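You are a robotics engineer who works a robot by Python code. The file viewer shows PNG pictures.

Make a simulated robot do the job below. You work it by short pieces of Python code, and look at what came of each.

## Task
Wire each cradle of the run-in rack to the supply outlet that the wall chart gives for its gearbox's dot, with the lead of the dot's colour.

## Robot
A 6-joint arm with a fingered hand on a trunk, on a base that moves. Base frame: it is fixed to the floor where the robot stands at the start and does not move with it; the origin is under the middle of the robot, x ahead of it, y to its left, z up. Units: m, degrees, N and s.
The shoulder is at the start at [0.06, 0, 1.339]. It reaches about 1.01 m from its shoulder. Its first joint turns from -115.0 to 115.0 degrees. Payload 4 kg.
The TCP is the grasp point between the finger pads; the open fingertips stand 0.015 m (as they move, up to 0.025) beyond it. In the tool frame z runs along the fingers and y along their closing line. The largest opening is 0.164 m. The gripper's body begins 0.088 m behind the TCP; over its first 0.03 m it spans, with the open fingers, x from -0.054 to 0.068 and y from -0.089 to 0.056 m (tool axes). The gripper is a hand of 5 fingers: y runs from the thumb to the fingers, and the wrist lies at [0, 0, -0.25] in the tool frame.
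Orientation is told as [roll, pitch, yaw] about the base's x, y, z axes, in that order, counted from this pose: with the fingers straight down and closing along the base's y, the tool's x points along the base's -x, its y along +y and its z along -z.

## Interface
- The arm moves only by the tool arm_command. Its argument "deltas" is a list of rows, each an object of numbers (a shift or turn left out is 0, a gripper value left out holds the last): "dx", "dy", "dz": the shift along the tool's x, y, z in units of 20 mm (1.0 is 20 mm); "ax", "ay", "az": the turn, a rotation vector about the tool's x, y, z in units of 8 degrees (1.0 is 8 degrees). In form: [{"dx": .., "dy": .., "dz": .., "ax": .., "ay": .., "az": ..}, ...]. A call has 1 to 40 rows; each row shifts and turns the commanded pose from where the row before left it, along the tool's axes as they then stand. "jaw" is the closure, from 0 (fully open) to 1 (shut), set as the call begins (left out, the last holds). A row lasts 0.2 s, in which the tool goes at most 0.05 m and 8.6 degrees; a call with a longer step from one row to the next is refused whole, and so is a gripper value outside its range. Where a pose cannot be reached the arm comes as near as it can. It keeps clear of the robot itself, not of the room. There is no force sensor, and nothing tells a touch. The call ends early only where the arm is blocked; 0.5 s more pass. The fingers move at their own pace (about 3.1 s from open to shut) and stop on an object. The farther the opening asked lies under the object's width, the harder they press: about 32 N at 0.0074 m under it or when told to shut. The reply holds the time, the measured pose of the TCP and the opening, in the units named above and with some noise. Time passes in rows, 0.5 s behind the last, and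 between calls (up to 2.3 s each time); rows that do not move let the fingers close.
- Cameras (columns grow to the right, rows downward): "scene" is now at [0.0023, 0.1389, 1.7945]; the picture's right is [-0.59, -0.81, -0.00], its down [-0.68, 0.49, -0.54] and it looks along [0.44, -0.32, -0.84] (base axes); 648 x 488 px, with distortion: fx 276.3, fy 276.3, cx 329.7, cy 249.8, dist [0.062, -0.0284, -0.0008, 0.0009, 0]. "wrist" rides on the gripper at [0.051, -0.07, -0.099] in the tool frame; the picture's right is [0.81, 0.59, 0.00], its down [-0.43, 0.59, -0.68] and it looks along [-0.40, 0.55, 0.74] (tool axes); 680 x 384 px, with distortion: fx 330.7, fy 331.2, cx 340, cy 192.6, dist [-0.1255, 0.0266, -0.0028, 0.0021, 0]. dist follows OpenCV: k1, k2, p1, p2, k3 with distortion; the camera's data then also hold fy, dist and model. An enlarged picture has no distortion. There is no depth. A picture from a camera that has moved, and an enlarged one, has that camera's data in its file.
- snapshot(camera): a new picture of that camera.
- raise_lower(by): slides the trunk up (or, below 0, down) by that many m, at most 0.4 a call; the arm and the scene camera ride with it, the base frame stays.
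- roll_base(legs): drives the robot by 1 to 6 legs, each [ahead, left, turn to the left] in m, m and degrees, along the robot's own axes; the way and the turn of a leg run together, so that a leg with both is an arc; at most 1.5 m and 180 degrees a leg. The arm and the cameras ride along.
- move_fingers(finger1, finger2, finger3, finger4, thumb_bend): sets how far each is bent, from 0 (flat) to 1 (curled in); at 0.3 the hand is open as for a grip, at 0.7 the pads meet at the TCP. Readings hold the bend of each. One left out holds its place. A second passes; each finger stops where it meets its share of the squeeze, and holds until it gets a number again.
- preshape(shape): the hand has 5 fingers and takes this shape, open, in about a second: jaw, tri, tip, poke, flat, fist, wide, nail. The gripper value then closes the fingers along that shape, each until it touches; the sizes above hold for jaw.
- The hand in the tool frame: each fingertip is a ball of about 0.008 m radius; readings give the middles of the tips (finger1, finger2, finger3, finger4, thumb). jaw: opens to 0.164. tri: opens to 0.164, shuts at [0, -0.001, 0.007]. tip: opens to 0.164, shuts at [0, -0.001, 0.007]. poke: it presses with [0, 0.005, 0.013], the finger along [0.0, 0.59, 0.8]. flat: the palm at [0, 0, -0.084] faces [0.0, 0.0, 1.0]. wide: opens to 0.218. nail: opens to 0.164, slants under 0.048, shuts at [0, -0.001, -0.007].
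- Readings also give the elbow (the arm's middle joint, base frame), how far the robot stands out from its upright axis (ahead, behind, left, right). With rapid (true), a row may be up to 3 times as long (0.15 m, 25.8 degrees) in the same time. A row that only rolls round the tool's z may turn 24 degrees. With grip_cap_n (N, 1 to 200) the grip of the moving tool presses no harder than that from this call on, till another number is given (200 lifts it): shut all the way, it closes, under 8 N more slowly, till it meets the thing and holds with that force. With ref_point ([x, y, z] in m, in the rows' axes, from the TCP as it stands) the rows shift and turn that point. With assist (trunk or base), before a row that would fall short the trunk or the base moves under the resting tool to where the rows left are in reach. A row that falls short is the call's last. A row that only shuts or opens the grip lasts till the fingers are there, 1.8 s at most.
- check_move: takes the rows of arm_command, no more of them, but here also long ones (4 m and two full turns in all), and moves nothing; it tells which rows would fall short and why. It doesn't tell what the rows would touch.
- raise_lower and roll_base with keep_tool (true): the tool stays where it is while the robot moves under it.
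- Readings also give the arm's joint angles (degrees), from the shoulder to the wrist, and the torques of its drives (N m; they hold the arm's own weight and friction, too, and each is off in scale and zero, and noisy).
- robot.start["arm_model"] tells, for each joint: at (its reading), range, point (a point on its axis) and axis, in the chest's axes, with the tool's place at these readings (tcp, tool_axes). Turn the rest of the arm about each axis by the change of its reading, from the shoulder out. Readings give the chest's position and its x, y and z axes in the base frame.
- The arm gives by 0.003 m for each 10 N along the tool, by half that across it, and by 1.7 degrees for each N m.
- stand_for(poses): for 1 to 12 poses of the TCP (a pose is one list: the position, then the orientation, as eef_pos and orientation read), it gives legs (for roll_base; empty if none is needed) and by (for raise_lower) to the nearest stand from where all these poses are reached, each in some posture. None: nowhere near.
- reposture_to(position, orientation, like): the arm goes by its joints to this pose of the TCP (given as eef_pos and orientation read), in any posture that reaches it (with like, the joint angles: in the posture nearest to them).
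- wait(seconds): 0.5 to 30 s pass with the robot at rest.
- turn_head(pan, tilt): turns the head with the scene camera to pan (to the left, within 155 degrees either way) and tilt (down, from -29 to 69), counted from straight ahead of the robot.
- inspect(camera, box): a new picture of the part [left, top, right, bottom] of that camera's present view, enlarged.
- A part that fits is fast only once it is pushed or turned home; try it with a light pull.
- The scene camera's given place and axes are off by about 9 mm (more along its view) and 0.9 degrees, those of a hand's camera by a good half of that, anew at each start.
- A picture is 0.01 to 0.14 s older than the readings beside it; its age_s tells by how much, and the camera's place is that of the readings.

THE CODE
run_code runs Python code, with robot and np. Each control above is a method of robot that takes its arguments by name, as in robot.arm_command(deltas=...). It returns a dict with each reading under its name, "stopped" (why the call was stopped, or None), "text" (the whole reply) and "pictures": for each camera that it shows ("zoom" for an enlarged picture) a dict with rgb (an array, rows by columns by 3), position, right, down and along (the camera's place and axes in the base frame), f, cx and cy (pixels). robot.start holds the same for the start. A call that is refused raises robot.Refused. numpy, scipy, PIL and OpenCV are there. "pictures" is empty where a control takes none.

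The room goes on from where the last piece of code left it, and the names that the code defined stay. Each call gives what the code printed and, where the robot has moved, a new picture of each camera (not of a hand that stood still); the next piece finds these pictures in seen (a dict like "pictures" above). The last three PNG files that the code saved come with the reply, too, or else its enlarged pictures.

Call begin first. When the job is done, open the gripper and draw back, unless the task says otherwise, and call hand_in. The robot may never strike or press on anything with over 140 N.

Request:
begin()

```text
The code runs in /workdir/runs/start0.
time_s: 0.0
eef_pos: [0.1655, -0.4371, 1.0738]
orientation: [0.1, 0.0, 0.0]
opening: 0.1641
shape: jaw
bend: [0.3, 0.3, 0.3, 0.3, 0.3]
fingertips: [[0.0853, -0.0278, 0.0072], [0.0533, 0.073, 0.0064], [-0.0533, 0.073, 0.0068], [-0.0852, -0.0279, 0.0072], [0.0004, -0.0896, 0.0069]]
joint angles: [76.4, 26.2, 0.0, 119.9, 0.0, 33.9, -166.4]
joint torques: [-1.48, -18.06, -0.24, -9.3, 0.02, -0.07, 0.05]
elbow: [0.1046, -0.1849, 1.6383]
trunk travel left (down, up): [-0.867, 0.123]
robot x, y, heading: [0.0013, -0.0029, 0.2]
stands out: [0.308, 0.308, 0.308, 0.536]
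chest position: [-0.0003, -0.0014, 1.3398]
chest axes: [[1.0, 0.0, -0.0001], [0.0, 1.0, 0.0008], [0.0001, -0.0008, 1.0]]
head pan, tilt: [-35.9, 57.1]
at 0 s; pictures: scene, wrist
```

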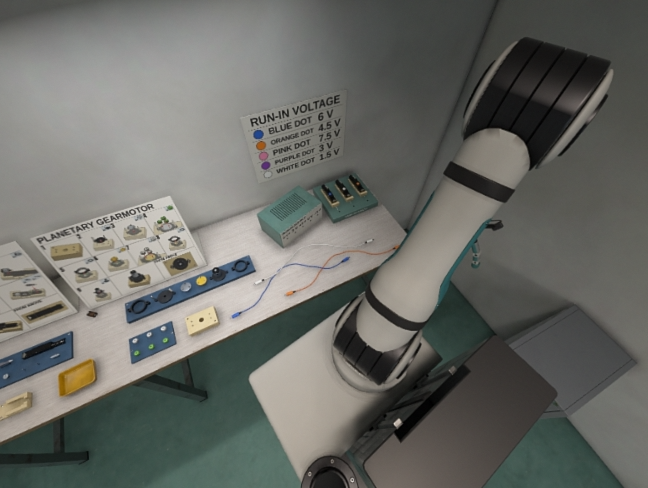

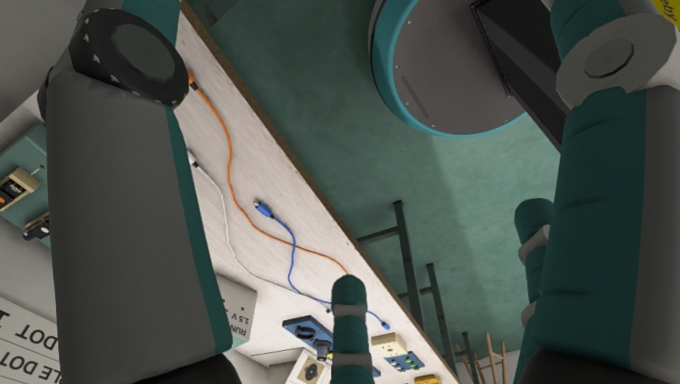

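```python
import json
print({k:(v if k!='pictures' else None) for k,v in robot.start.items()})
for b in ([230,80,360,190],[250,160,390,260],[220,220,410,330]):
    r=robot.inspect(camera='scene',box=b)
    z=r['pictures']['zoom']
    print({k:(v if k!='rgb' else v.shape) for k,v in z.items()})
print({k:(v if k!='rgb' else v.shape) for k,v in robot.start['pictures']['scene'].items()})
```

```text
{'stopped': None, 'text': 'time_s: 0.0\neef_pos: [0.1655, -0.4371, 1.0738]\norientation: [0.1, 0.0, 0.0]\nopening: 0.1641\nshape: jaw\nbend: [0.3, 0.3, 0.3, 0.3, 0.3]\nfingertips: [[0.0853, -0.0278, 0.0072], [0.0533, 0.073, 0.0064], [-0.0533, 0.073, 0.0068], [-0.0852, -0.0279, 0.0072], [0.0004, -0.0896, 0.0069]]\njoint angles: [76.4, 26.2, 0.0, 119.9, 0.0, 33.9, -166.4]\njoint torques: [-1.48, -18.06, -0.24, -9.3, 0.02, -0.07, 0.05]\nelbow: [0.1046, -0.1849, 1.6383]\ntrunk travel left (down, up): [-0.867, 0.123]\nrobot x, y, heading: [0.0013, -0.0029, 0.2]\nstands out: [0.308, 0.308, 0.308, 0.536]\nchest position: [-0.0003, -0.0014, 1.3398]\nchest axes: [[1.0, 0.0, -0.0001], [0.0, 1.0, 0.0008], [0.0001, -0.0008, 1.0]]\nhead pan, tilt: [-35.9, 57.1]', 'time_s': 0.0, 'eef_pos': [0.1655, -0.4371, 1.0738], 'orientation': [0.1, 0.0, 0.0], 'opening': 0.1641, 'shape': 'jaw', 'bend': [0.3, 0.3, 0.3, 0.3, 0.3], 'fingertips': [[0.0853, -0.0278, 0.0072], [0.0533, 0.073, 0.0064], [-0.0533, 0.073, 0.0068], [-0.0852, -0.0279, 0.0072], [0.0004, -0.0896, 0.0069]], 'joint angles': [76.4, 26.2, 0.0, 119.9, 0.0, 33.9, -166.4], 'joint torques': [-1.48, -18.06, -0.24, -9.3, 0.02, -0.07, 0.05], 'elbow': [0.1046, -0.1849, 1.6383], 'trunk travel left (down, up)': [-0.867, 0.123], 'robot x, y, heading': [0.0013, -0.0029, 0.2], 'stands out': [0.308, 0.308, 0.308, 0.536], 'chest position': [-0.0003, -0.0014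, 1.3398], 'chest axes': [[1.0, 0.0, -0.0001], [0.0, 1.0, 0.0008], [0.0001, -0.0008, 1.0]], 'head pan, tilt': [-35.9, 57.1], 'pictures': None, 'arm_model': {'at': [76.44, 26.16, 0.0, 119.92, -0.01, 33.91, -166.44], 'range': [[-112.0, 112.0], [-18.0, 155.0], [0.0, 0.0], [2.0, 147.0], [-164.0, 164.0], [-81.0, 81.0], [-172.0, 172.0]], 'point': [[0.0599, 0.0011, -0.0997], [0.0599, 0.0011, 0.0003], [0.0708, -0.0441, 0.0954], [0.1045, -0.1838, 0.3], [0.129, -0.2855, 0.2144], [0.165, -0.4348, -0.0135], [0.165, -0.4348, -0.0835]], 'axis': [[0.0001, -0.0008, -1.0], [0.9721, 0.2344, -0.0001], [0.0, 0.0, 0.0], [0.9721, 0.2344, -0.0001], [0.1309, -0.5432, -0.8294], [0.9721, 0.2345, -0.0002], [0.0, -0.0009, -1.0]], 'slides': [False, False, False, False, False, False, False], 'tcp': [0.165, -0.435, -0.2636], 'tool_axes': [[-1.0, -0.0001, 0.0], [-0.0001, 1.0, -0.0009], [0.0, -0.0009, -1.0]]}}
{'position': array([0.0023, 0.1389, 1.7945]), 'right': array([-5.864e-01, -8.100e-01, -6.000e-04]), 'down': array([-0.6803,  0.4929, -0.5424]), 'along': array([ 0.4397, -0.3176, -0.8401]), 'f': 1256.2, 'cx': 479.9, 'cy': 756.5, 'age_s': 0.113, 'rgb': (488, 648, 3)}
{'position': array([0.0023, 0.1389, 1.7945]), 'right': array([-5.864e-01, -8.100e-01, -6.000e-04]), 'down': array([-0.6803,  0.4929, -0.5424]), 'along': array([ 0.4397, -0.3176, -0.8401]), 'f': 1284.1, 'cx': 368.7, 'cy': 427.4, 'age_s': 0.113, 'rgb': (488, 648, 3)}
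{'position': array([0.0023, 0.1389, 1.7945]), 'right': array([-5.864e-01, -8.100e-01, -6.000e-04]), 'down': array([-0.6803,  0.4929, -0.5424]), 'along': array([ 0.4397, -0.3176, -0.8401]), 'f': 948.9, 'cx': 373.6, 'cy': 157.7, 'age_s': 0.113, 'rgb': (488, 648, 3)}
{'position': array([0.0023, 0.1389, 1.7945]), 'right': array([-5.864e-01, -8.100e-01, -6.000e-04]), 'down': array([-0.6803,  0.4929, -0.5424]), 'along': array([ 0.4397, -0.3176, -0.8401]), 'f': 276.3, 'cx': 329.7, 'cy': 249.8, 'fy': 276.3, 'dist': array([ 0.062 , -0.0284, -0.0008,  0.0009,  0.    ]), 'model': 'radial', 'age_s': 0.113, 'rgb': (488, 648, 3)}
at 0 s; pictures: 002_zoom.png, 003_zoom.png, 004_zoom.png
```

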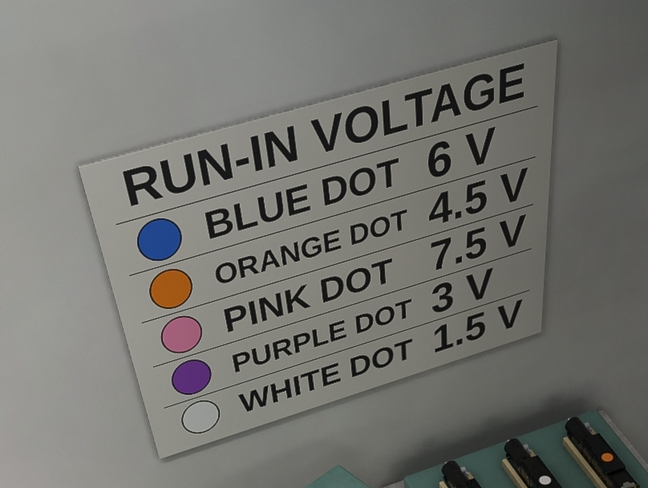

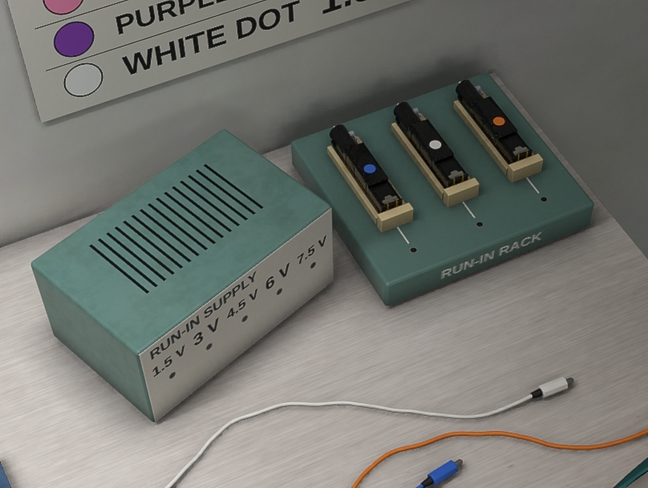

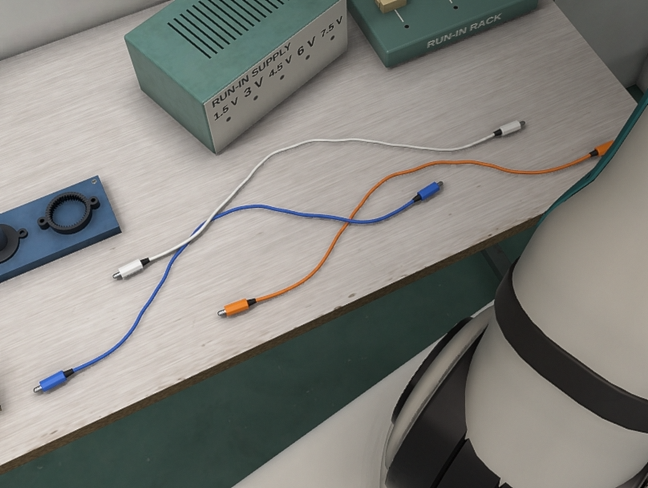

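```python
for b in ([275,200,329,250],[320,175,385,228],[225,270,300,325]):
    r=robot.inspect(camera='scene',box=b)
```

```text
at 0 s; pictures: 005_zoom.png, 006_zoom.png, 007_zoom.png
```

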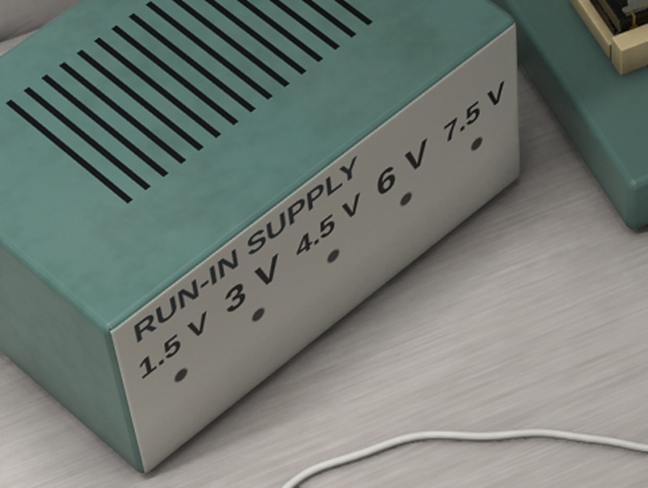

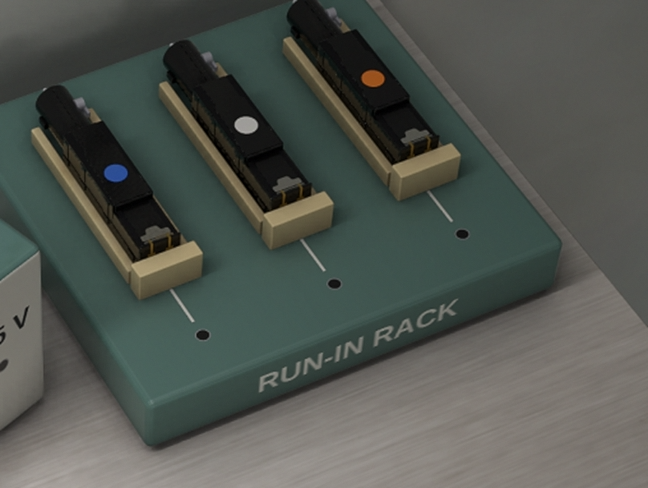

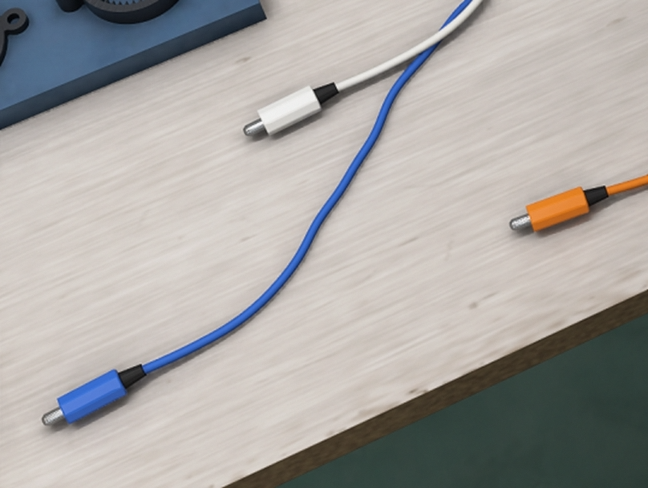

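```python
lib = r'''
import numpy as np, cv2
from scipy.spatial.transform import Rotation as Rot
from PIL import Image
np.set_printoptions(precision=4,suppress=True,linewidth=150)
R0=np.array([[-1,0,0],[0,1,0],[0,0,-1.]])
def o2R(o): return Rot.from_euler('xyz',o,degrees=True).as_matrix()@R0
def R2o(R): return Rot.from_matrix(R@R0.T).as_euler('xyz',degrees=True)
def unit(v):
    v=np.array(v,float); return v/np.linalg.norm(v)
def camR(p):
    M=np.array([p['right'],p['down'],p['along']],float).T
    U,_,Vt=np.linalg.svd(M); return U@Vt
def camK(p): return np.array([[p['f'],0,p['cx']],[0,p.get('fy',p['f']),p['cy']],[0,0,1.]])
def ray(p,uv):
    d=p.get('dist',None)
    if d is None: x=[(uv[0]-p['cx'])/p['f'],(uv[1]-p['cy'])/p['f']]
    else: x=cv2.undistortPointsIter(np.array([[uv]],float),camK(p),np.array(d,float),None,None,(cv2.TERM_CRITERIA_COUNT|cv2.TERM_CRITERIA_EPS,100,1e-9))[0,0]
    return np.array(p['position'],float),unit(camR(p)@np.array([x[0],x[1],1]))
def proj(p,P):
    P=np.atleast_2d(np.array(P,float)); c=(P-p['position'])@camR(p)
    d=p.get('dist',None)
    uv,_=cv2.projectPoints(c,np.zeros(3),np.zeros(3),camK(p),np.zeros(5) if d is None else np.array(d,float))
    return uv[:,0,:].squeeze()
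def onz(p,uv,z):
    o,d=ray(p,uv); return o+d*(z-o[2])/d[2]
def onplane(p,uv,P,n):
    o,d=ray(p,uv); return o+d*np.dot(np.array(P)-o,n)/np.dot(d,n)
def tri(obs):
    A=np.zeros((3,3));b=np.zeros(3);rs=[ray(p,uv) for p,uv in obs]
    for o,d in rs:
        M=np.eye(3)-np.outer(d,d);A+=M;b+=M@o
    X=np.linalg.solve(A,b)
    return X,np.array([np.linalg.norm(np.cross(X-o,d)) for o,d in rs])
'''
open('lib.py','w').write(lib); exec(lib)
S0=robot.start['pictures']['scene'];W0=robot.start['pictures']['wrist']
print({k:v for k,v in W0.items() if k!='rgb'})
print(tri([(S0,(345,260)),(W0,(263,208))]))
print(tri([(S0,(236,315)),(W0,(385,325))]))
for nm,uv in dict(blueR=(345,260),blueL=(236,315),orL=(290,293),whL=(259,281),whR=(369,241),orR=(397,248),supFL=(283,248),supFR=(322,221),rackFL=(334,222),rackFR=(378,205),edge1=(0,445),edge2=(380,272),corner=(407,233),back=(195,230)).items():
    print(nm,onz(S0,uv,0.8))
```

```text
{'position': array([ 0.1151, -0.5075,  1.1719]), 'right': array([-0.809 ,  0.5878,  0.0011]), 'down': array([0.4328, 0.5943, 0.6779]), 'along': array([ 0.3978,  0.5488, -0.7352]), 'f': 330.7, 'cx': 340.0, 'cy': 192.6, 'fy': 331.2, 'dist': array([-0.1255,  0.0266, -0.0028,  0.0021,  0.    ]), 'model': 'radial', 'age_s': 0.138}
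(array([ 0.451 , -0.2655,  0.7838]), array([0.0003, 0.0003]))
(array([0.4956, 0.2114, 0.7962]), array([0.0001, 0.0001]))
blueR [ 0.4441 -0.2591  0.8   ]
blueL [0.4936 0.2111 0.8   ]
orL [0.4515 0.0049 0.8   ]
whL [0.5681 0.0775 0.8   ]
whR [ 0.4591 -0.4029  0.8   ]
orR [ 0.361  -0.4759  0.8   ]
supFL [ 0.648 -0.08   0.8  ]
supFR [ 0.671  -0.3007  0.8   ]
rackFL [ 0.6339 -0.3419  0.8   ]
rackFR [ 0.5935 -0.5723  0.8   ]
edge1 [0.5377 0.9408 0.8   ]
edge2 [ 0.3159 -0.3396  0.8   ]
corner [ 0.3935 -0.5665  0.8   ]
back [0.958  0.1858 0.8   ]
at 0 s; pictures: none, as the robot has not moved
```

```python
def save(p,name):
    Image.fromarray(p['rgb'] if isinstance(p,dict) else p).save(name)
ims=[]
for pan,tilt in [(-90,40),(40,45),(-10,55)]:
    r=robot.turn_head(pan=pan,tilt=tilt)
    print(list(r['pictures'].keys()), r['time_s'])
    p=r['pictures'].get('scene') or robot.snapshot(camera='scene')['pictures']['scene']
    save(p,f'look{pan}.png'); ims.append(p)
    print(p['position'],p['along'])
```

```text
[] 1.6
[-0.0597  0.0891  1.8203] [ 0.002 -0.765 -0.644]
[] 4.1
[0.0096 0.242  1.8125] [ 0.5435  0.4547 -0.7056]
[] 5.7
[0.0184 0.1701 1.7974] [ 0.5647 -0.0989 -0.8194]
at 6 s; pictures: scene, wrist, look-90.png, look40.png, look-10.png
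```

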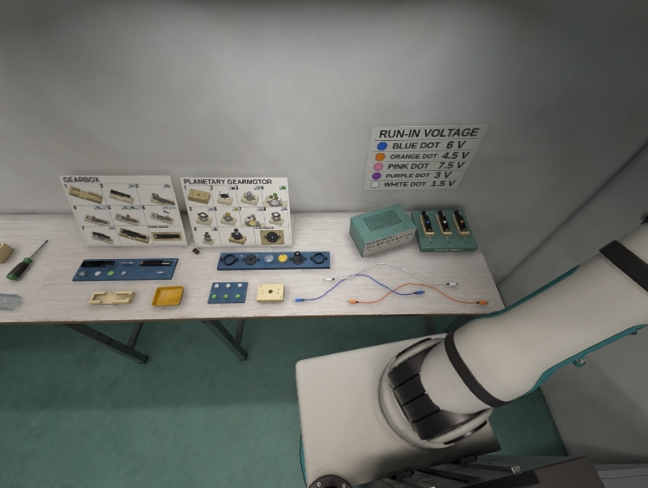

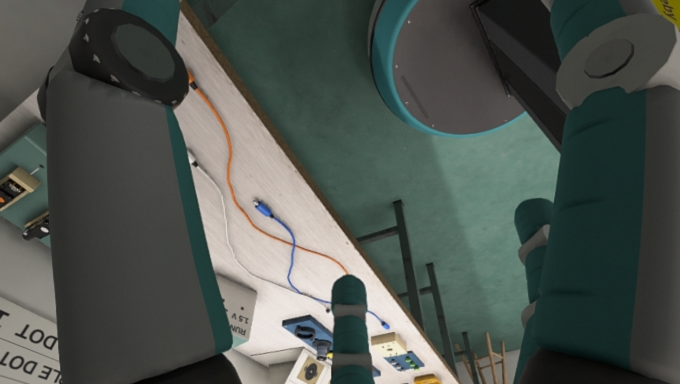

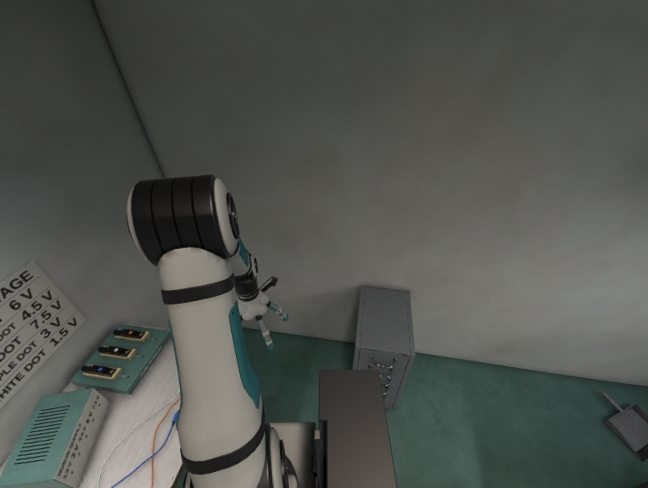

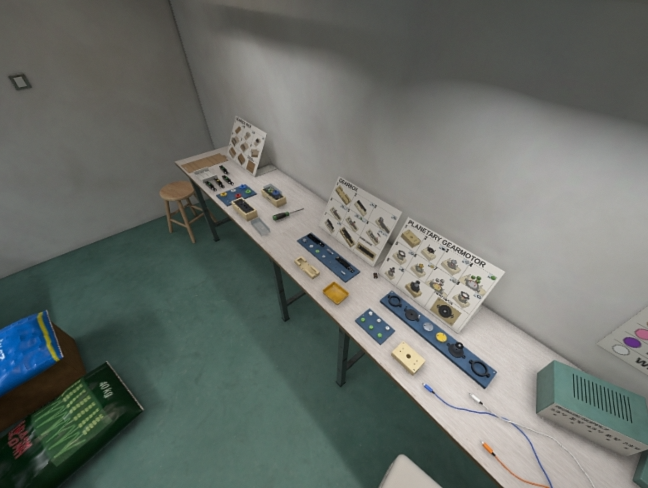

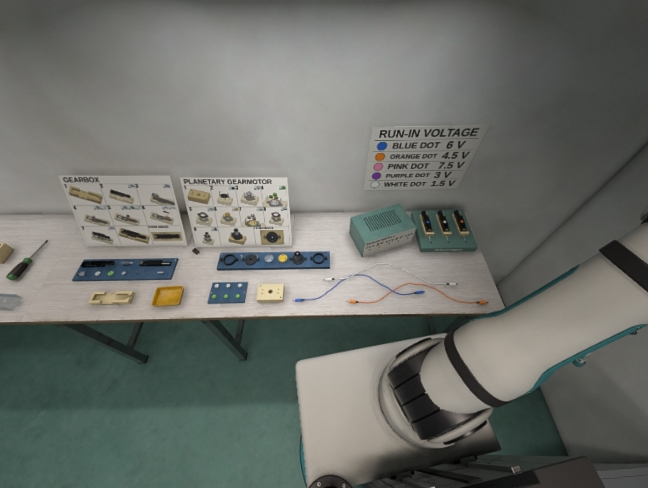

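```python
lib2 = r'''
LAST={}
def upd(r):
    LAST.update({k:v for k,v in r.items() if k!='pictures'}); return r
def pose(r=None):
    r=r or LAST
    return np.array(r['eef_pos']),o2R(r['orientation'])
def rows_to(p0,Ra,p1,Rb,step=0.03,astep=6.0,n=None):
    rv=Rot.from_matrix(Ra.T@Rb).as_rotvec()
    if n is None: n=max(1,int(np.ceil(np.linalg.norm(p1-p0)/step)),int(np.ceil(np.degrees(np.linalg.norm(rv))/astep)))
    rows=[];R=Ra.copy();dR=Rot.from_rotvec(rv/n).as_matrix()
    for i in range(n):
        d=R.T@(p1-p0)/n/0.02; a=np.degrees(rv/n)/8
        rows.append(dict(dx=float(d[0]),dy=float(d[1]),dz=float(d[2]),ax=float(a[0]),ay=float(a[1]),az=float(a[2])))
        R=R@dR
    return rows
def brief(r=None):
    r=r or LAST
    print('t',r['time_s'],'pos',r['eef_pos'],'ori',r['orientation'],'open',r['opening'],'stop',r['stopped'],'\n   q',r['joint angles'],'tq',r['joint torques'])
def snap(c): return robot.snapshot(camera=c)['pictures'][c]
def zoom(c,box): return robot.inspect(camera=c,box=[int(round(b)) for b in box])['pictures']['zoom']
'''
open('lib2.py','w').write(lib2); exec(lib2)
S1=ims[2]
z1=zoom('scene',[285,255,395,325]); z2=zoom('scene',[390,255,500,325]); z3=zoom('scene',[345,185,485,275])
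```

```text
at 6 s; pictures: 015_zoom.png, 016_zoom.png, 017_zoom.png
```

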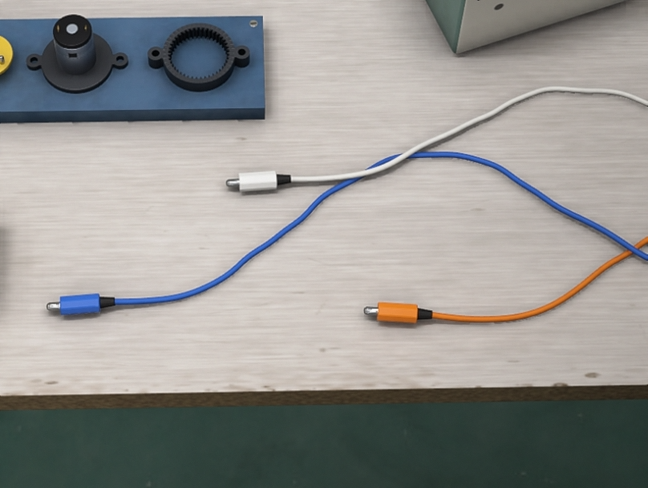

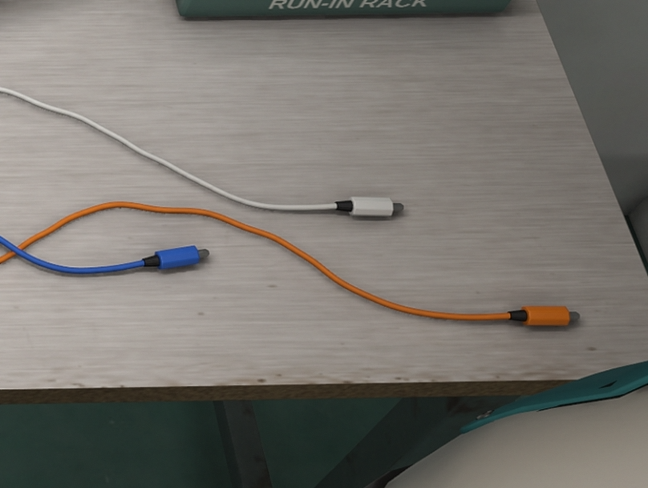

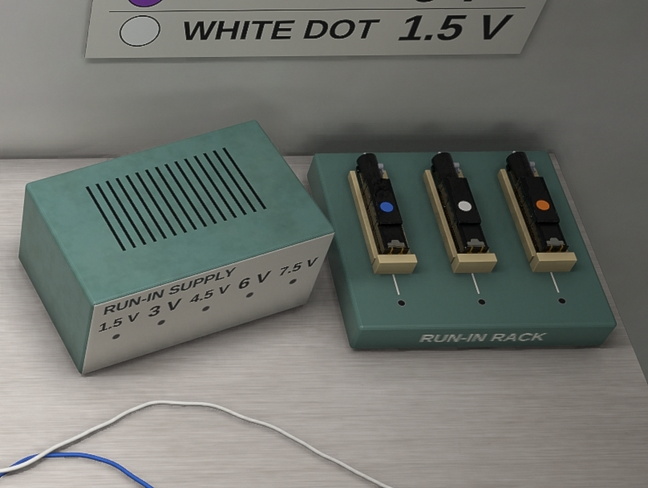

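```python
upd(robot.start)
r=upd(robot.wait(seconds=0.5)); brief()
p0,Ra=pose()
rows=rows_to(p0,Ra,np.array([0.45,-0.25,1.10]),o2R([0,0,-90]))
print(len(rows)); print(robot.check_move(deltas=rows)['text'])
r=upd(robot.arm_command(deltas=rows)); print(r['text'])
for s in ['tri','tip','nail']:
    r=upd(robot.preshape(shape=s)); print(s,r['bend'],r['fingertips'],r['opening'])
```

```text
t 6.2 pos [0.1653, -0.4366, 1.0741] ori [0.2, 0.0, 0.0] open 0.1641 stop None 
   q [76.5, 26.1, 0.0, 120.0, 0.0, 34.0, -166.5] tq [-1.25, -17.9, -0.23, -8.67, 0.06, -0.08, -0.08]
16
every row is in reach
fingertips at the last pose, as now bent (base frame): [[0.422, -0.164, 1.093], [0.523, -0.196, 1.093], [0.523, -0.302, 1.094], [0.422, -0.334, 1.094], [0.36, -0.249, 1.093]]
time_s: 10.8
eef_pos: [0.4515, -0.2492, 1.1008]
orientation: [-0.1, -0.3, -89.8]
opening: 0.1641
shape: jaw
bend: [0.3, 0.3, 0.3, 0.3, 0.3]
fingertips: [[0.0853, -0.0278, 0.0072], [0.0533, 0.073, 0.0064], [-0.0533, 0.073, 0.0068], [-0.0852, -0.0279, 0.0072], [0.0004, -0.0896, 0.0069]]
joint angles: [32.5, 24.4, 0.0, 117.3, -0.5, 38.2, -32.4]
joint torques: [-0.74, -17.98, 0.08, -10.03, -0.12, -0.03, -0.1]
elbow: [0.2126, -0.0954, 1.6445]
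joints allow a turn about the tool's z of: [200.0, -140.0]
trunk travel left (down, up): [-0.867, 0.123]
robot x, y, heading: [0.0013, -0.0029, 0.2]
stands out: [0.536, 0.308, 0.308, 0.347]
chest position: [0.0011, -0.0002, 1.3386]
chest axes: [[1.0, 0.0, -0.0012], [0.0, 1.0, 0.0001], [0.0012, -0.0001, 1.0]]
head pan, tilt: [-10.0, 55.0]
tri [0.11, 0.3, 0.3, 0.11, 0.22] [[0.108, -0.0356, -0.0072], [0.0533, 0.073, 0.0064], [-0.0533, 0.073, 0.0068], [-0.1073, -0.0351, -0.007], [0.0004, -0.0896, 0.0069]] 0.1641
tip [0.0, 0.3, 0.3, 0.0, 0.3] [[0.112, -0.0373, -0.0112], [0.0533, 0.073, 0.0064], [-0.0533, 0.073, 0.0068], [-0.1125, -0.0371, -0.0106], [0.0004, -0.0896, 0.0069]] 0.1638
nail [0.0, 0.3, 0.3, 0.0, 0.3] [[0.112, -0.0373, -0.0112], [0.0533, 0.073, 0.0064], [-0.0533, 0.073, 0.0068], [-0.1125, -0.0371, -0.0106], [0.0004, -0.0896, 0.0069]] 0.1638
at 14 s; pictures: scene, wrist
```

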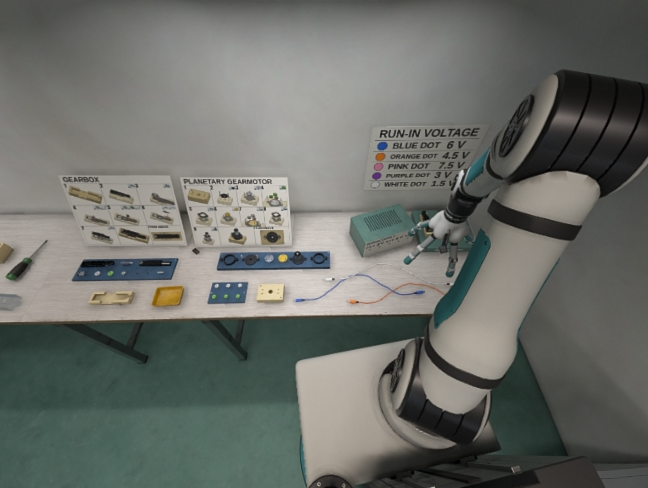

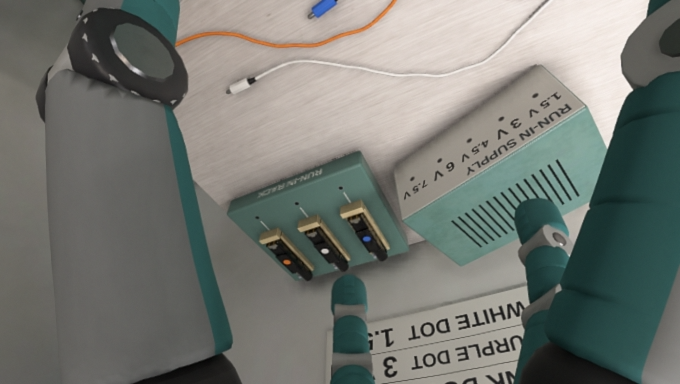

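```python
def hz(name,half=0.16,c=None):
    S=snap('scene'); p,R=pose()
    c0=p-R[:,2]*0.06 if c is None else c
    uv=proj(S,c0); d=np.linalg.norm(c0-S['position']); h=half/d*276
    z=zoom('scene',[uv[0]-h*1.33,uv[1]-h,uv[0]+h*1.33,uv[1]+h])
    return z
out=[]
for s in ['nail','tip','tri','jaw']:
    upd(robot.preshape(shape=s))
    for j in [0.8,0.92]:
        r=upd(robot.arm_command(deltas=[{}]*(12 if j==0.8 else 3),jaw=j)); print(s,j,r['bend'],r['fingertips'],r['opening'])
    z=hz(s); w=snap('wrist')
    out.append(np.hstack([z['rgb'],cv2.resize(w['rgb'],(864,488))]))
save(np.vstack(out[:2]),'a.png');save(np.vstack(out[2:]),'b.png')
```

```text
nail 0.8 [0.0, 0.67, 0.67, 0.0, 0.56] [[0.1107, -0.0354, -0.0093], [0.014, 0.02, -0.006], [-0.0153, 0.0196, -0.0073], [-0.1103, -0.0358, -0.0082], [-0.0002, -0.0247, -0.0063]] 0.0324
nail 0.92 [0.0, 0.73, 0.73, 0.0, 0.61] [[0.115, -0.0374, -0.0127], [0.0098, 0.0114, -0.0063], [-0.0077, 0.0118, -0.0083], [-0.1113, -0.0362, -0.0093], [-0.0004, -0.0146, -0.0081]] 0.0126
tip 0.8 [0.0, 0.62, 0.62, 0.03, 0.62] [[0.1138, -0.0354, -0.0111], [0.0136, 0.0194, 0.0061], [-0.0142, 0.0192, 0.0063], [-0.1103, -0.0361, -0.008], [0.0005, -0.024, 0.007]] 0.0328
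tip 0.92 [0.0, 0.67, 0.67, 0.04, 0.67] [[0.1125, -0.0358, -0.0096], [0.0092, 0.0118, 0.0065], [-0.0094, 0.0123, 0.007], [-0.1102, -0.0348, -0.0087], [-0.0007, -0.0148, 0.0069]] 0.013
tri 0.8 [0.0, 0.62, 0.62, 0.0, 0.62] [[0.1132, -0.0366, -0.0108], [0.0138, 0.0192, 0.0073], [-0.0138, 0.0202, 0.0066], [-0.1125, -0.037, -0.0114], [0.0005, -0.0236, 0.0061]] 0.0328
tri 0.92 [0.0, 0.68, 0.68, 0.08, 0.67] [[0.1116, -0.0363, -0.0097], [0.0073, 0.0103, 0.0061], [-0.0082, 0.011, 0.0058], [-0.109, -0.0348, -0.0069], [-0.0012, -0.0125, 0.0055]] 0.0117
jaw 0.8 [0.62, 0.62, 0.62, 0.62, 0.61] [[0.0227, -0.0083, 0.0062], [0.014, 0.0193, 0.006], [-0.0145, 0.019, 0.0059], [-0.0226, -0.0068, 0.0061], [0.0001, -0.0252, 0.0057]] 0.0347
jaw 0.92 [0.67, 0.67, 0.67, 0.67, 0.67] [[0.013, -0.0042, 0.0063], [0.0092, 0.0104, 0.0067], [-0.0081, 0.0111, 0.0067], [-0.0127, -0.0031, 0.0071], [-0.0008, -0.0156, 0.0071]] 0.0123
at 45 s; pictures: scene, wrist, a.png, b.png
```

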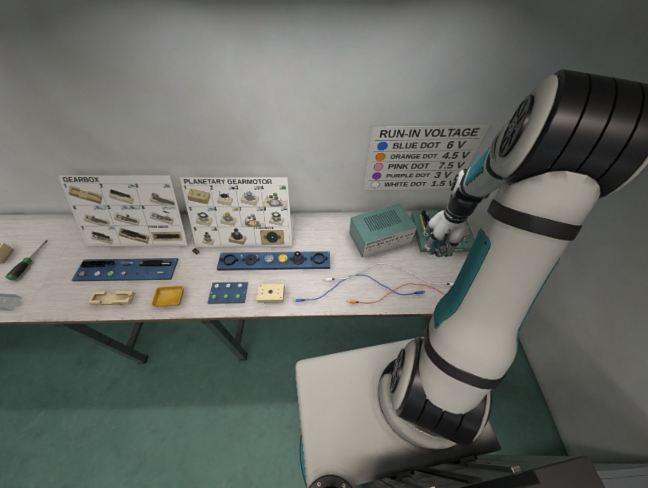

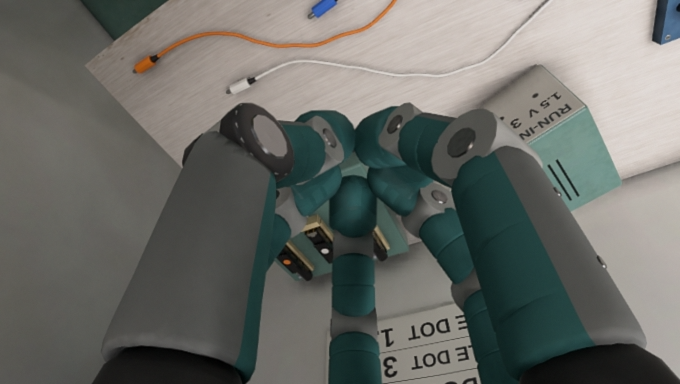

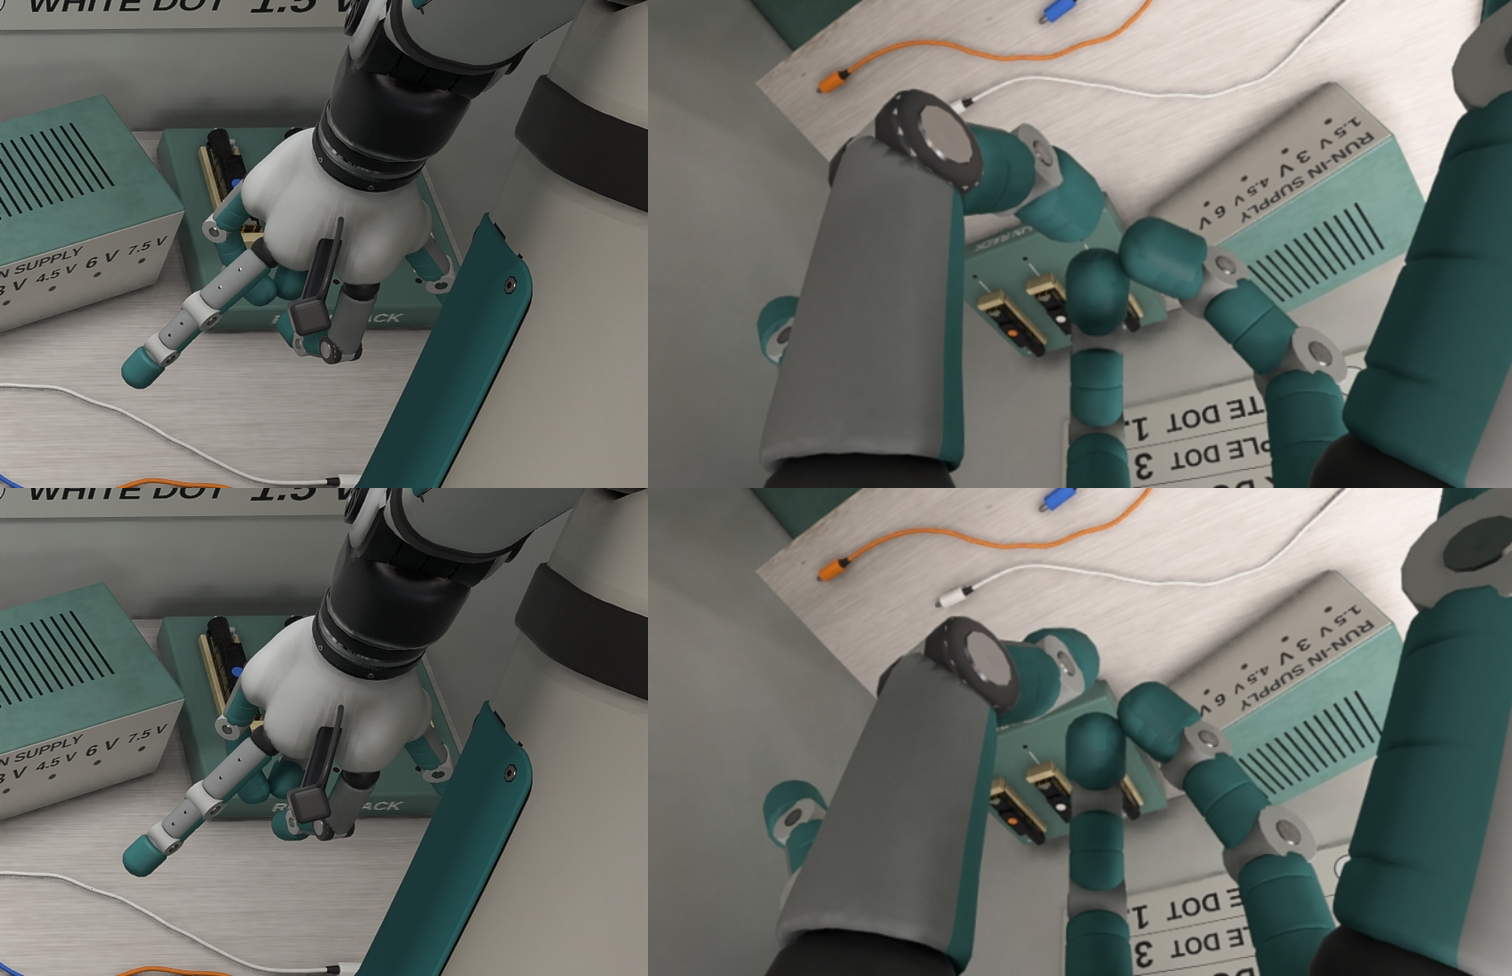

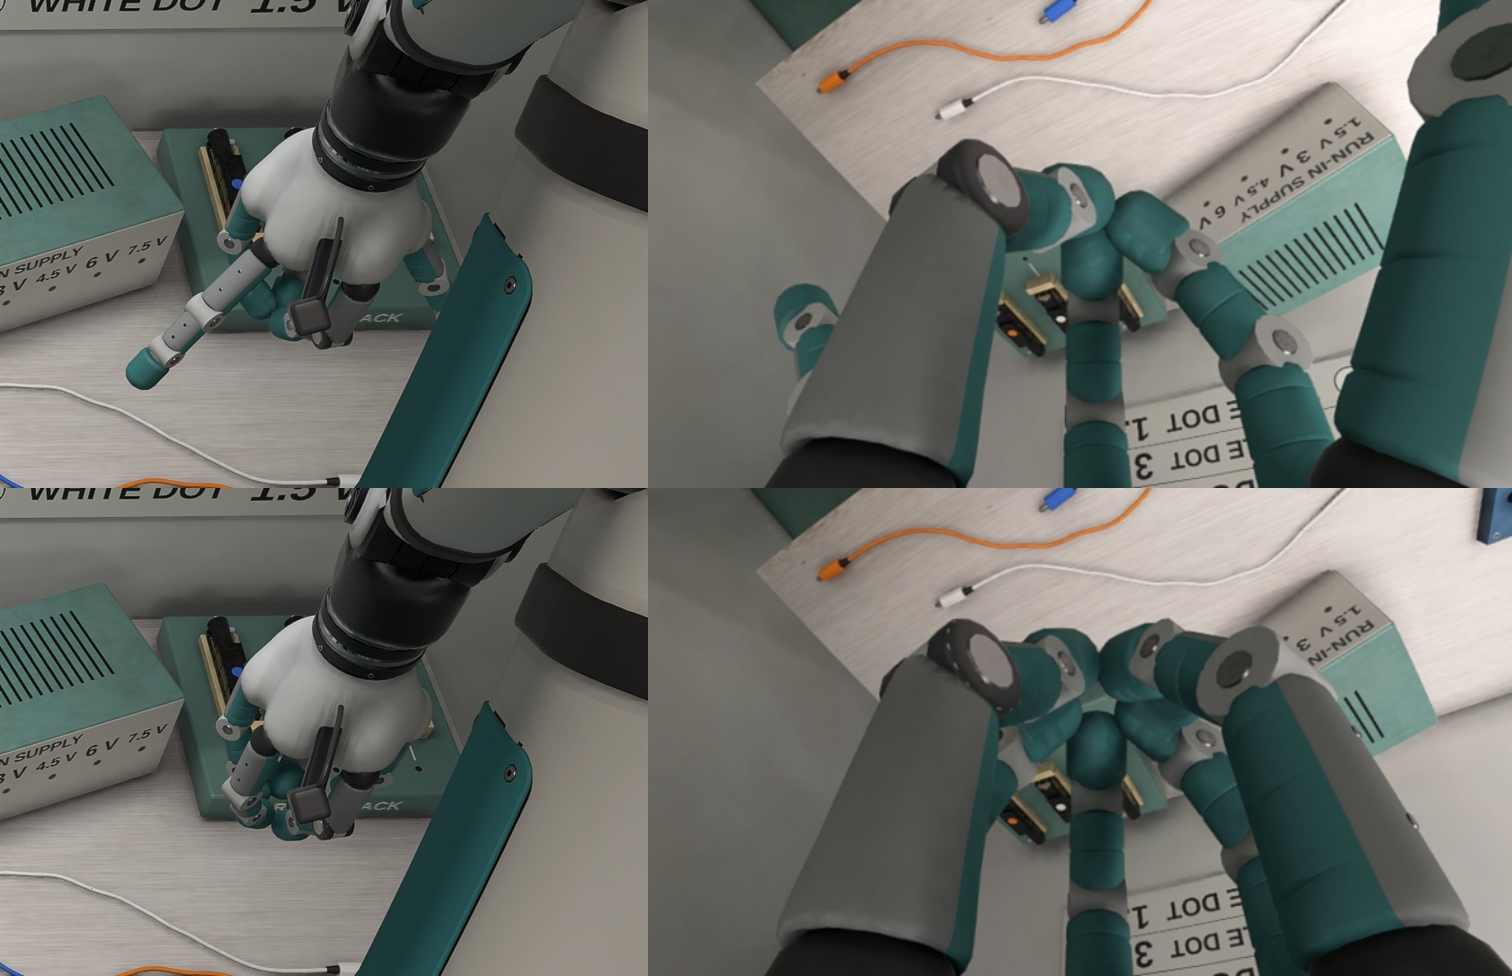

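```python
upd(robot.preshape(shape='jaw'))
upd(robot.arm_command(deltas=[{}]*3,jaw=0))
def Rzy(z,y):
    z=unit(z); y=np.array(y,float); y=unit(y-z*np.dot(y,z)); return np.array([np.cross(y,z),y,z]).T
def Rzx(z,x):
    z=unit(z); x=np.array(x,float); x=unit(x-z*np.dot(x,z)); return np.array([x,np.cross(z,x),z]).T
p0,Ra=pose()
Rt=Rzy([0.55,0.75,0.0],[0.5,-0.4,-0.75])
rows=rows_to(p0,Ra,np.array([0.55,0.2,1.3]),Rt)
print(len(rows),robot.check_move(deltas=rows)['text'])
Rt=Rzy([0.55,0.6,-0.3],[0.5,-0.4,-0.75])
rows=rows_to(p0,Ra,np.array([0.55,0.2,1.3]),Rt)
print(len(rows),robot.check_move(deltas=rows)['text'])
```

```text
20 every row is in reach
fingertips at the last pose, as now bent (base frame): [[0.588, 0.178, 1.375], [0.621, 0.156, 1.281], [0.559, 0.202, 1.215], [0.488, 0.253, 1.268], [0.508, 0.238, 1.366]]
19 every row is in reach
fingertips at the last pose, as now bent (base frame): [[0.603, 0.195, 1.372], [0.615, 0.141, 1.281], [0.541, 0.175, 1.214], [0.484, 0.251, 1.262], [0.524, 0.263, 1.359]]
at 47 s; pictures: scene, wrist
```

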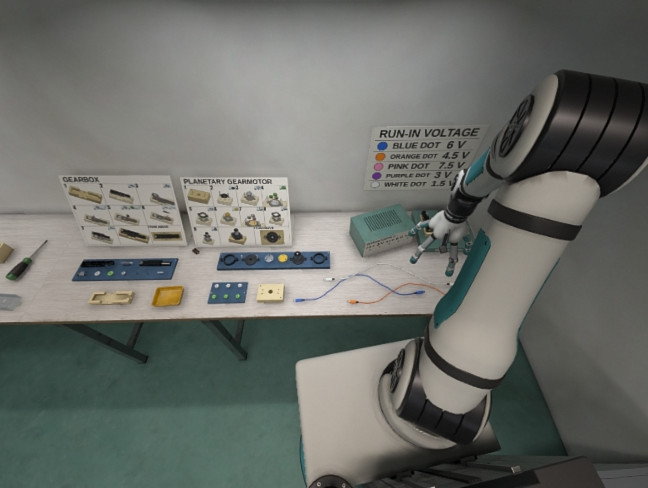

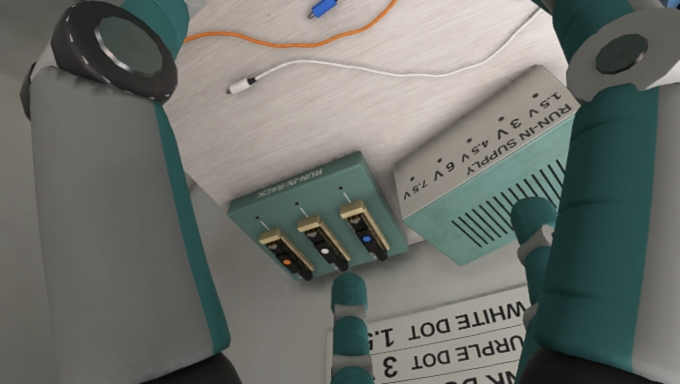

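```python
def go(p1,R1,step=0.03,astep=6.0,check=True,hold=0,**kw):
    p0,Ra=pose()
    rows=rows_to(p0,Ra,np.array(p1,float),R1,step,astep)+[{}]*hold
    if check:
        t=robot.check_move(deltas=rows[:40])['text']
        if not t.startswith('every row'):
            print('CHECK:',t); return None
    while rows:
        r=upd(robot.arm_command(deltas=rows[:40],**kw)); rows=rows[40:]
        if r['stopped']: print('STOPPED',r['stopped']); break
    return r
Rt=Rzx([0.25,0.95,0.2],[0.69,-0.03,-0.72])
r=go([0.52,0.2,1.3],Rt); brief()
if r:
    out=[]
    for b in [0,0.15,0.3,0.45,0.6,0.7,0.8,0.9,1.0]:
        r=upd(robot.move_fingers(finger1=0.3,finger2=0.3,finger3=0.3,finger4=0.3,thumb_bend=b))
        r=upd(robot.wait(seconds=0.7))
        print(b,r['bend'],r['fingertips'][4])
        z=hz('x',0.11); out.append((z,pose(),r['fingertips']))
    save(np.vstack([np.hstack([o[0]['rgb'] for o in out[i:i+3]]) for i in (0,3,6)]),'a.png')
    thumbviews=out
```

```text
CHECK: would fall short: row 8, 9, 10, 11, 12, 13, 14, 15, 16, 17, 18, 19, 20, 21, 22, 23, 24, 26 (row 8: joint 5 at its end (1 is at the shoulder); short by 0.004 m and 1.0 degrees; the last pose is in reach with the trunk moved by -0.5 m; with assist the robot looks for a place from which the rows are in reach)
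fingertips at the last pose, as now bent (base frame): [[0.599, 0.194, 1.259], [0.508, 0.228, 1.215], [0.435, 0.231, 1.291], [0.481, 0.2, 1.382], [0.581, 0.178, 1.36]]
t 47.1 pos [0.4511, -0.2491, 1.1008] ori [-0.1, -0.3, -89.8] open 0.1369 stop None 
   q [32.5, 24.3, 0.0, 117.4, -0.5, 38.2, -32.4] tq [-0.57, -17.45, -0.16, -10.35, -0.01, 0.08, 0.02]
at 47 s; pictures: scene, wrist
```

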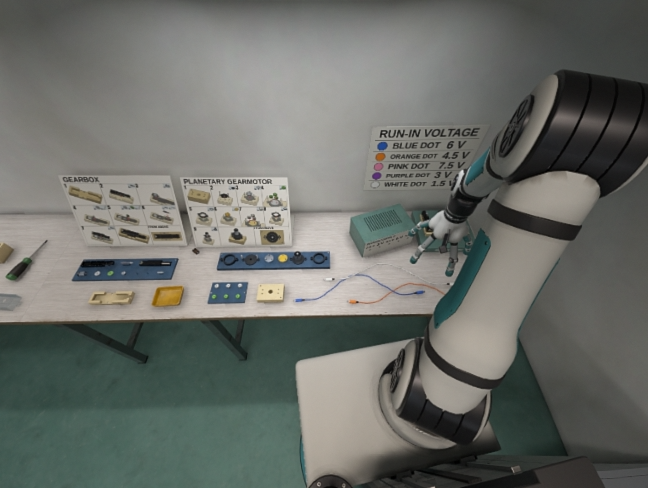

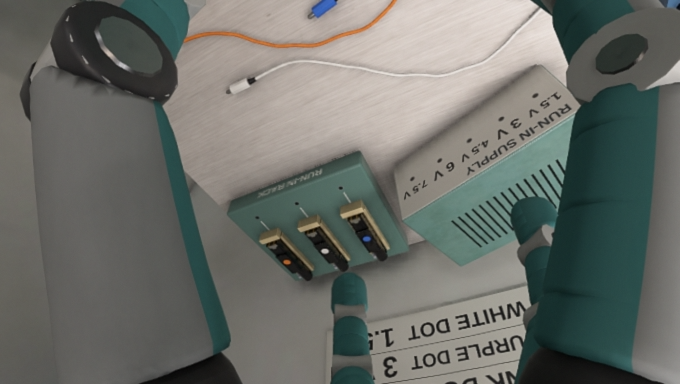

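```python
lib3=r'''
AM=robot.start['arm_model']
from scipy.optimize import least_squares
QR=np.array(AM['range'])
def fk(q,chest=None,full=False):
    R=np.eye(3);t=np.zeros(3);pts=[];axs=[]
    for i in range(7):
        a=np.array(AM['axis'][i]);pt=np.array(AM['point'][i])
        pts.append(R@pt+t);axs.append(R@a)
        if i==2: continue
        Ri=Rot.from_rotvec(unit(a)*np.radians(q[i]-AM['at'][i])).as_matrix()
        t=R@(pt-Ri@pt)+t;R=R@Ri
    P=R@np.array(AM['tcp'])+t;RT=R@np.array(AM['tool_axes']).T
    if chest is None: chest=(np.array(LAST['chest position']),np.array(LAST['chest axes']).T)
    c,C=chest
    if full: return C@P+c,C@RT,np.array(pts)@C.T+c,np.array(axs)@C.T
    return C@P+c,C@RT
IDX=[0,1,3,4,5,6]
def ik(P,R,q0=None,chest=None):
    q0=np.array(LAST['joint angles'] if q0 is None else q0,float)
    def f(x):
        q=np.zeros(7);q[IDX]=x;p,r=fk(q,chest)
        return np.r_[(p-P)*300,np.degrees(Rot.from_matrix(r@R.T).as_rotvec())]
    s=least_squares(f,np.clip(q0[IDX],QR[IDX,0]+.1,QR[IDX,1]-.1),bounds=(QR[IDX,0],QR[IDX,1]))
    q=np.zeros(7);q[IDX]=s.x
    return q.round(1),round(float(np.linalg.norm(s.fun)),2)
'''
open('lib3.py','w').write(lib3); exec(lib3)
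print(fk(LAST['joint angles']),pose())
Rt=Rzy([0.55,0.75,0.0],[0.5,-0.4,-0.75])
r=go([0.55,0.2,1.3],Rt); brief()
if r:
    out=[]
    for b in [0,0.15,0.3,0.45,0.6,0.7,0.8,0.9,1.0]:
        r=upd(robot.move_fingers(finger1=b,finger2=0.3,finger3=0.3,finger4=0.3,thumb_bend=0.3))
        r=upd(robot.wait(seconds=0.7))
        print(b,r['bend'],r['fingertips'][0])
        z=hz('x',0.11); out.append((z,pose(),r['fingertips']))
    save(np.vstack([np.hstack([o[0]['rgb'] for o in out[i:i+3]]) for i in (0,3,6)]),'a.png')
    f1views=out
```

```text
(array([ 0.4498, -0.2487,  1.101 ]), array([[-0.0051,  1.    , -0.0025],
       [ 1.    ,  0.0051, -0.0062],
       [-0.0061, -0.0025, -1.    ]])) (array([ 0.4511, -0.2491,  1.1008]), array([[-0.0035,  1.    , -0.0017],
       [ 1.    ,  0.0035, -0.0052],
       [-0.0052, -0.0017, -1.    ]]))
t 52.1 pos [0.5485, 0.2008, 1.3011] ori [-89.8, 40.5, 143.5] open 0.164 stop None 
   q [0.2, 18.6, 0.0, 139.1, 124.2, 76.9, -22.2] tq [-0.88, -13.78, -0.38, -8.2, 0.4, 2.03, -0.04]
0 [0.04, 0.3, 0.3, 0.3, 0.15] [0.1114, -0.0366, -0.0099]
0.15 [0.14, 0.3, 0.3, 0.3, 0.22] [0.1042, -0.0339, -0.0041]
0.3 [0.3, 0.3, 0.3, 0.3, 0.3] [0.0858, -0.0285, 0.0056]
0.45 [0.45, 0.3, 0.3, 0.3, 0.3] [0.0553, -0.0173, 0.0069]
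0.6 [0.6, 0.3, 0.3, 0.3, 0.31] [0.0274, -0.0092, 0.0065]
0.7 [0.7, 0.3, 0.3, 0.3, 0.31] [0.0072, -0.0025, 0.0064]
0.8 [0.8, 0.3, 0.3, 0.3, 0.31] [-0.0083, 0.0022, -0.0079]
0.9 [0.9, 0.3, 0.3, 0.3, 0.31] [-0.0175, 0.0044, -0.0271]
1.0 [1.0, 0.3, 0.3, 0.3, 0.3] [-0.0192, 0.0065, -0.0472]
at 68 s; pictures: scene, wrist, a.png
```

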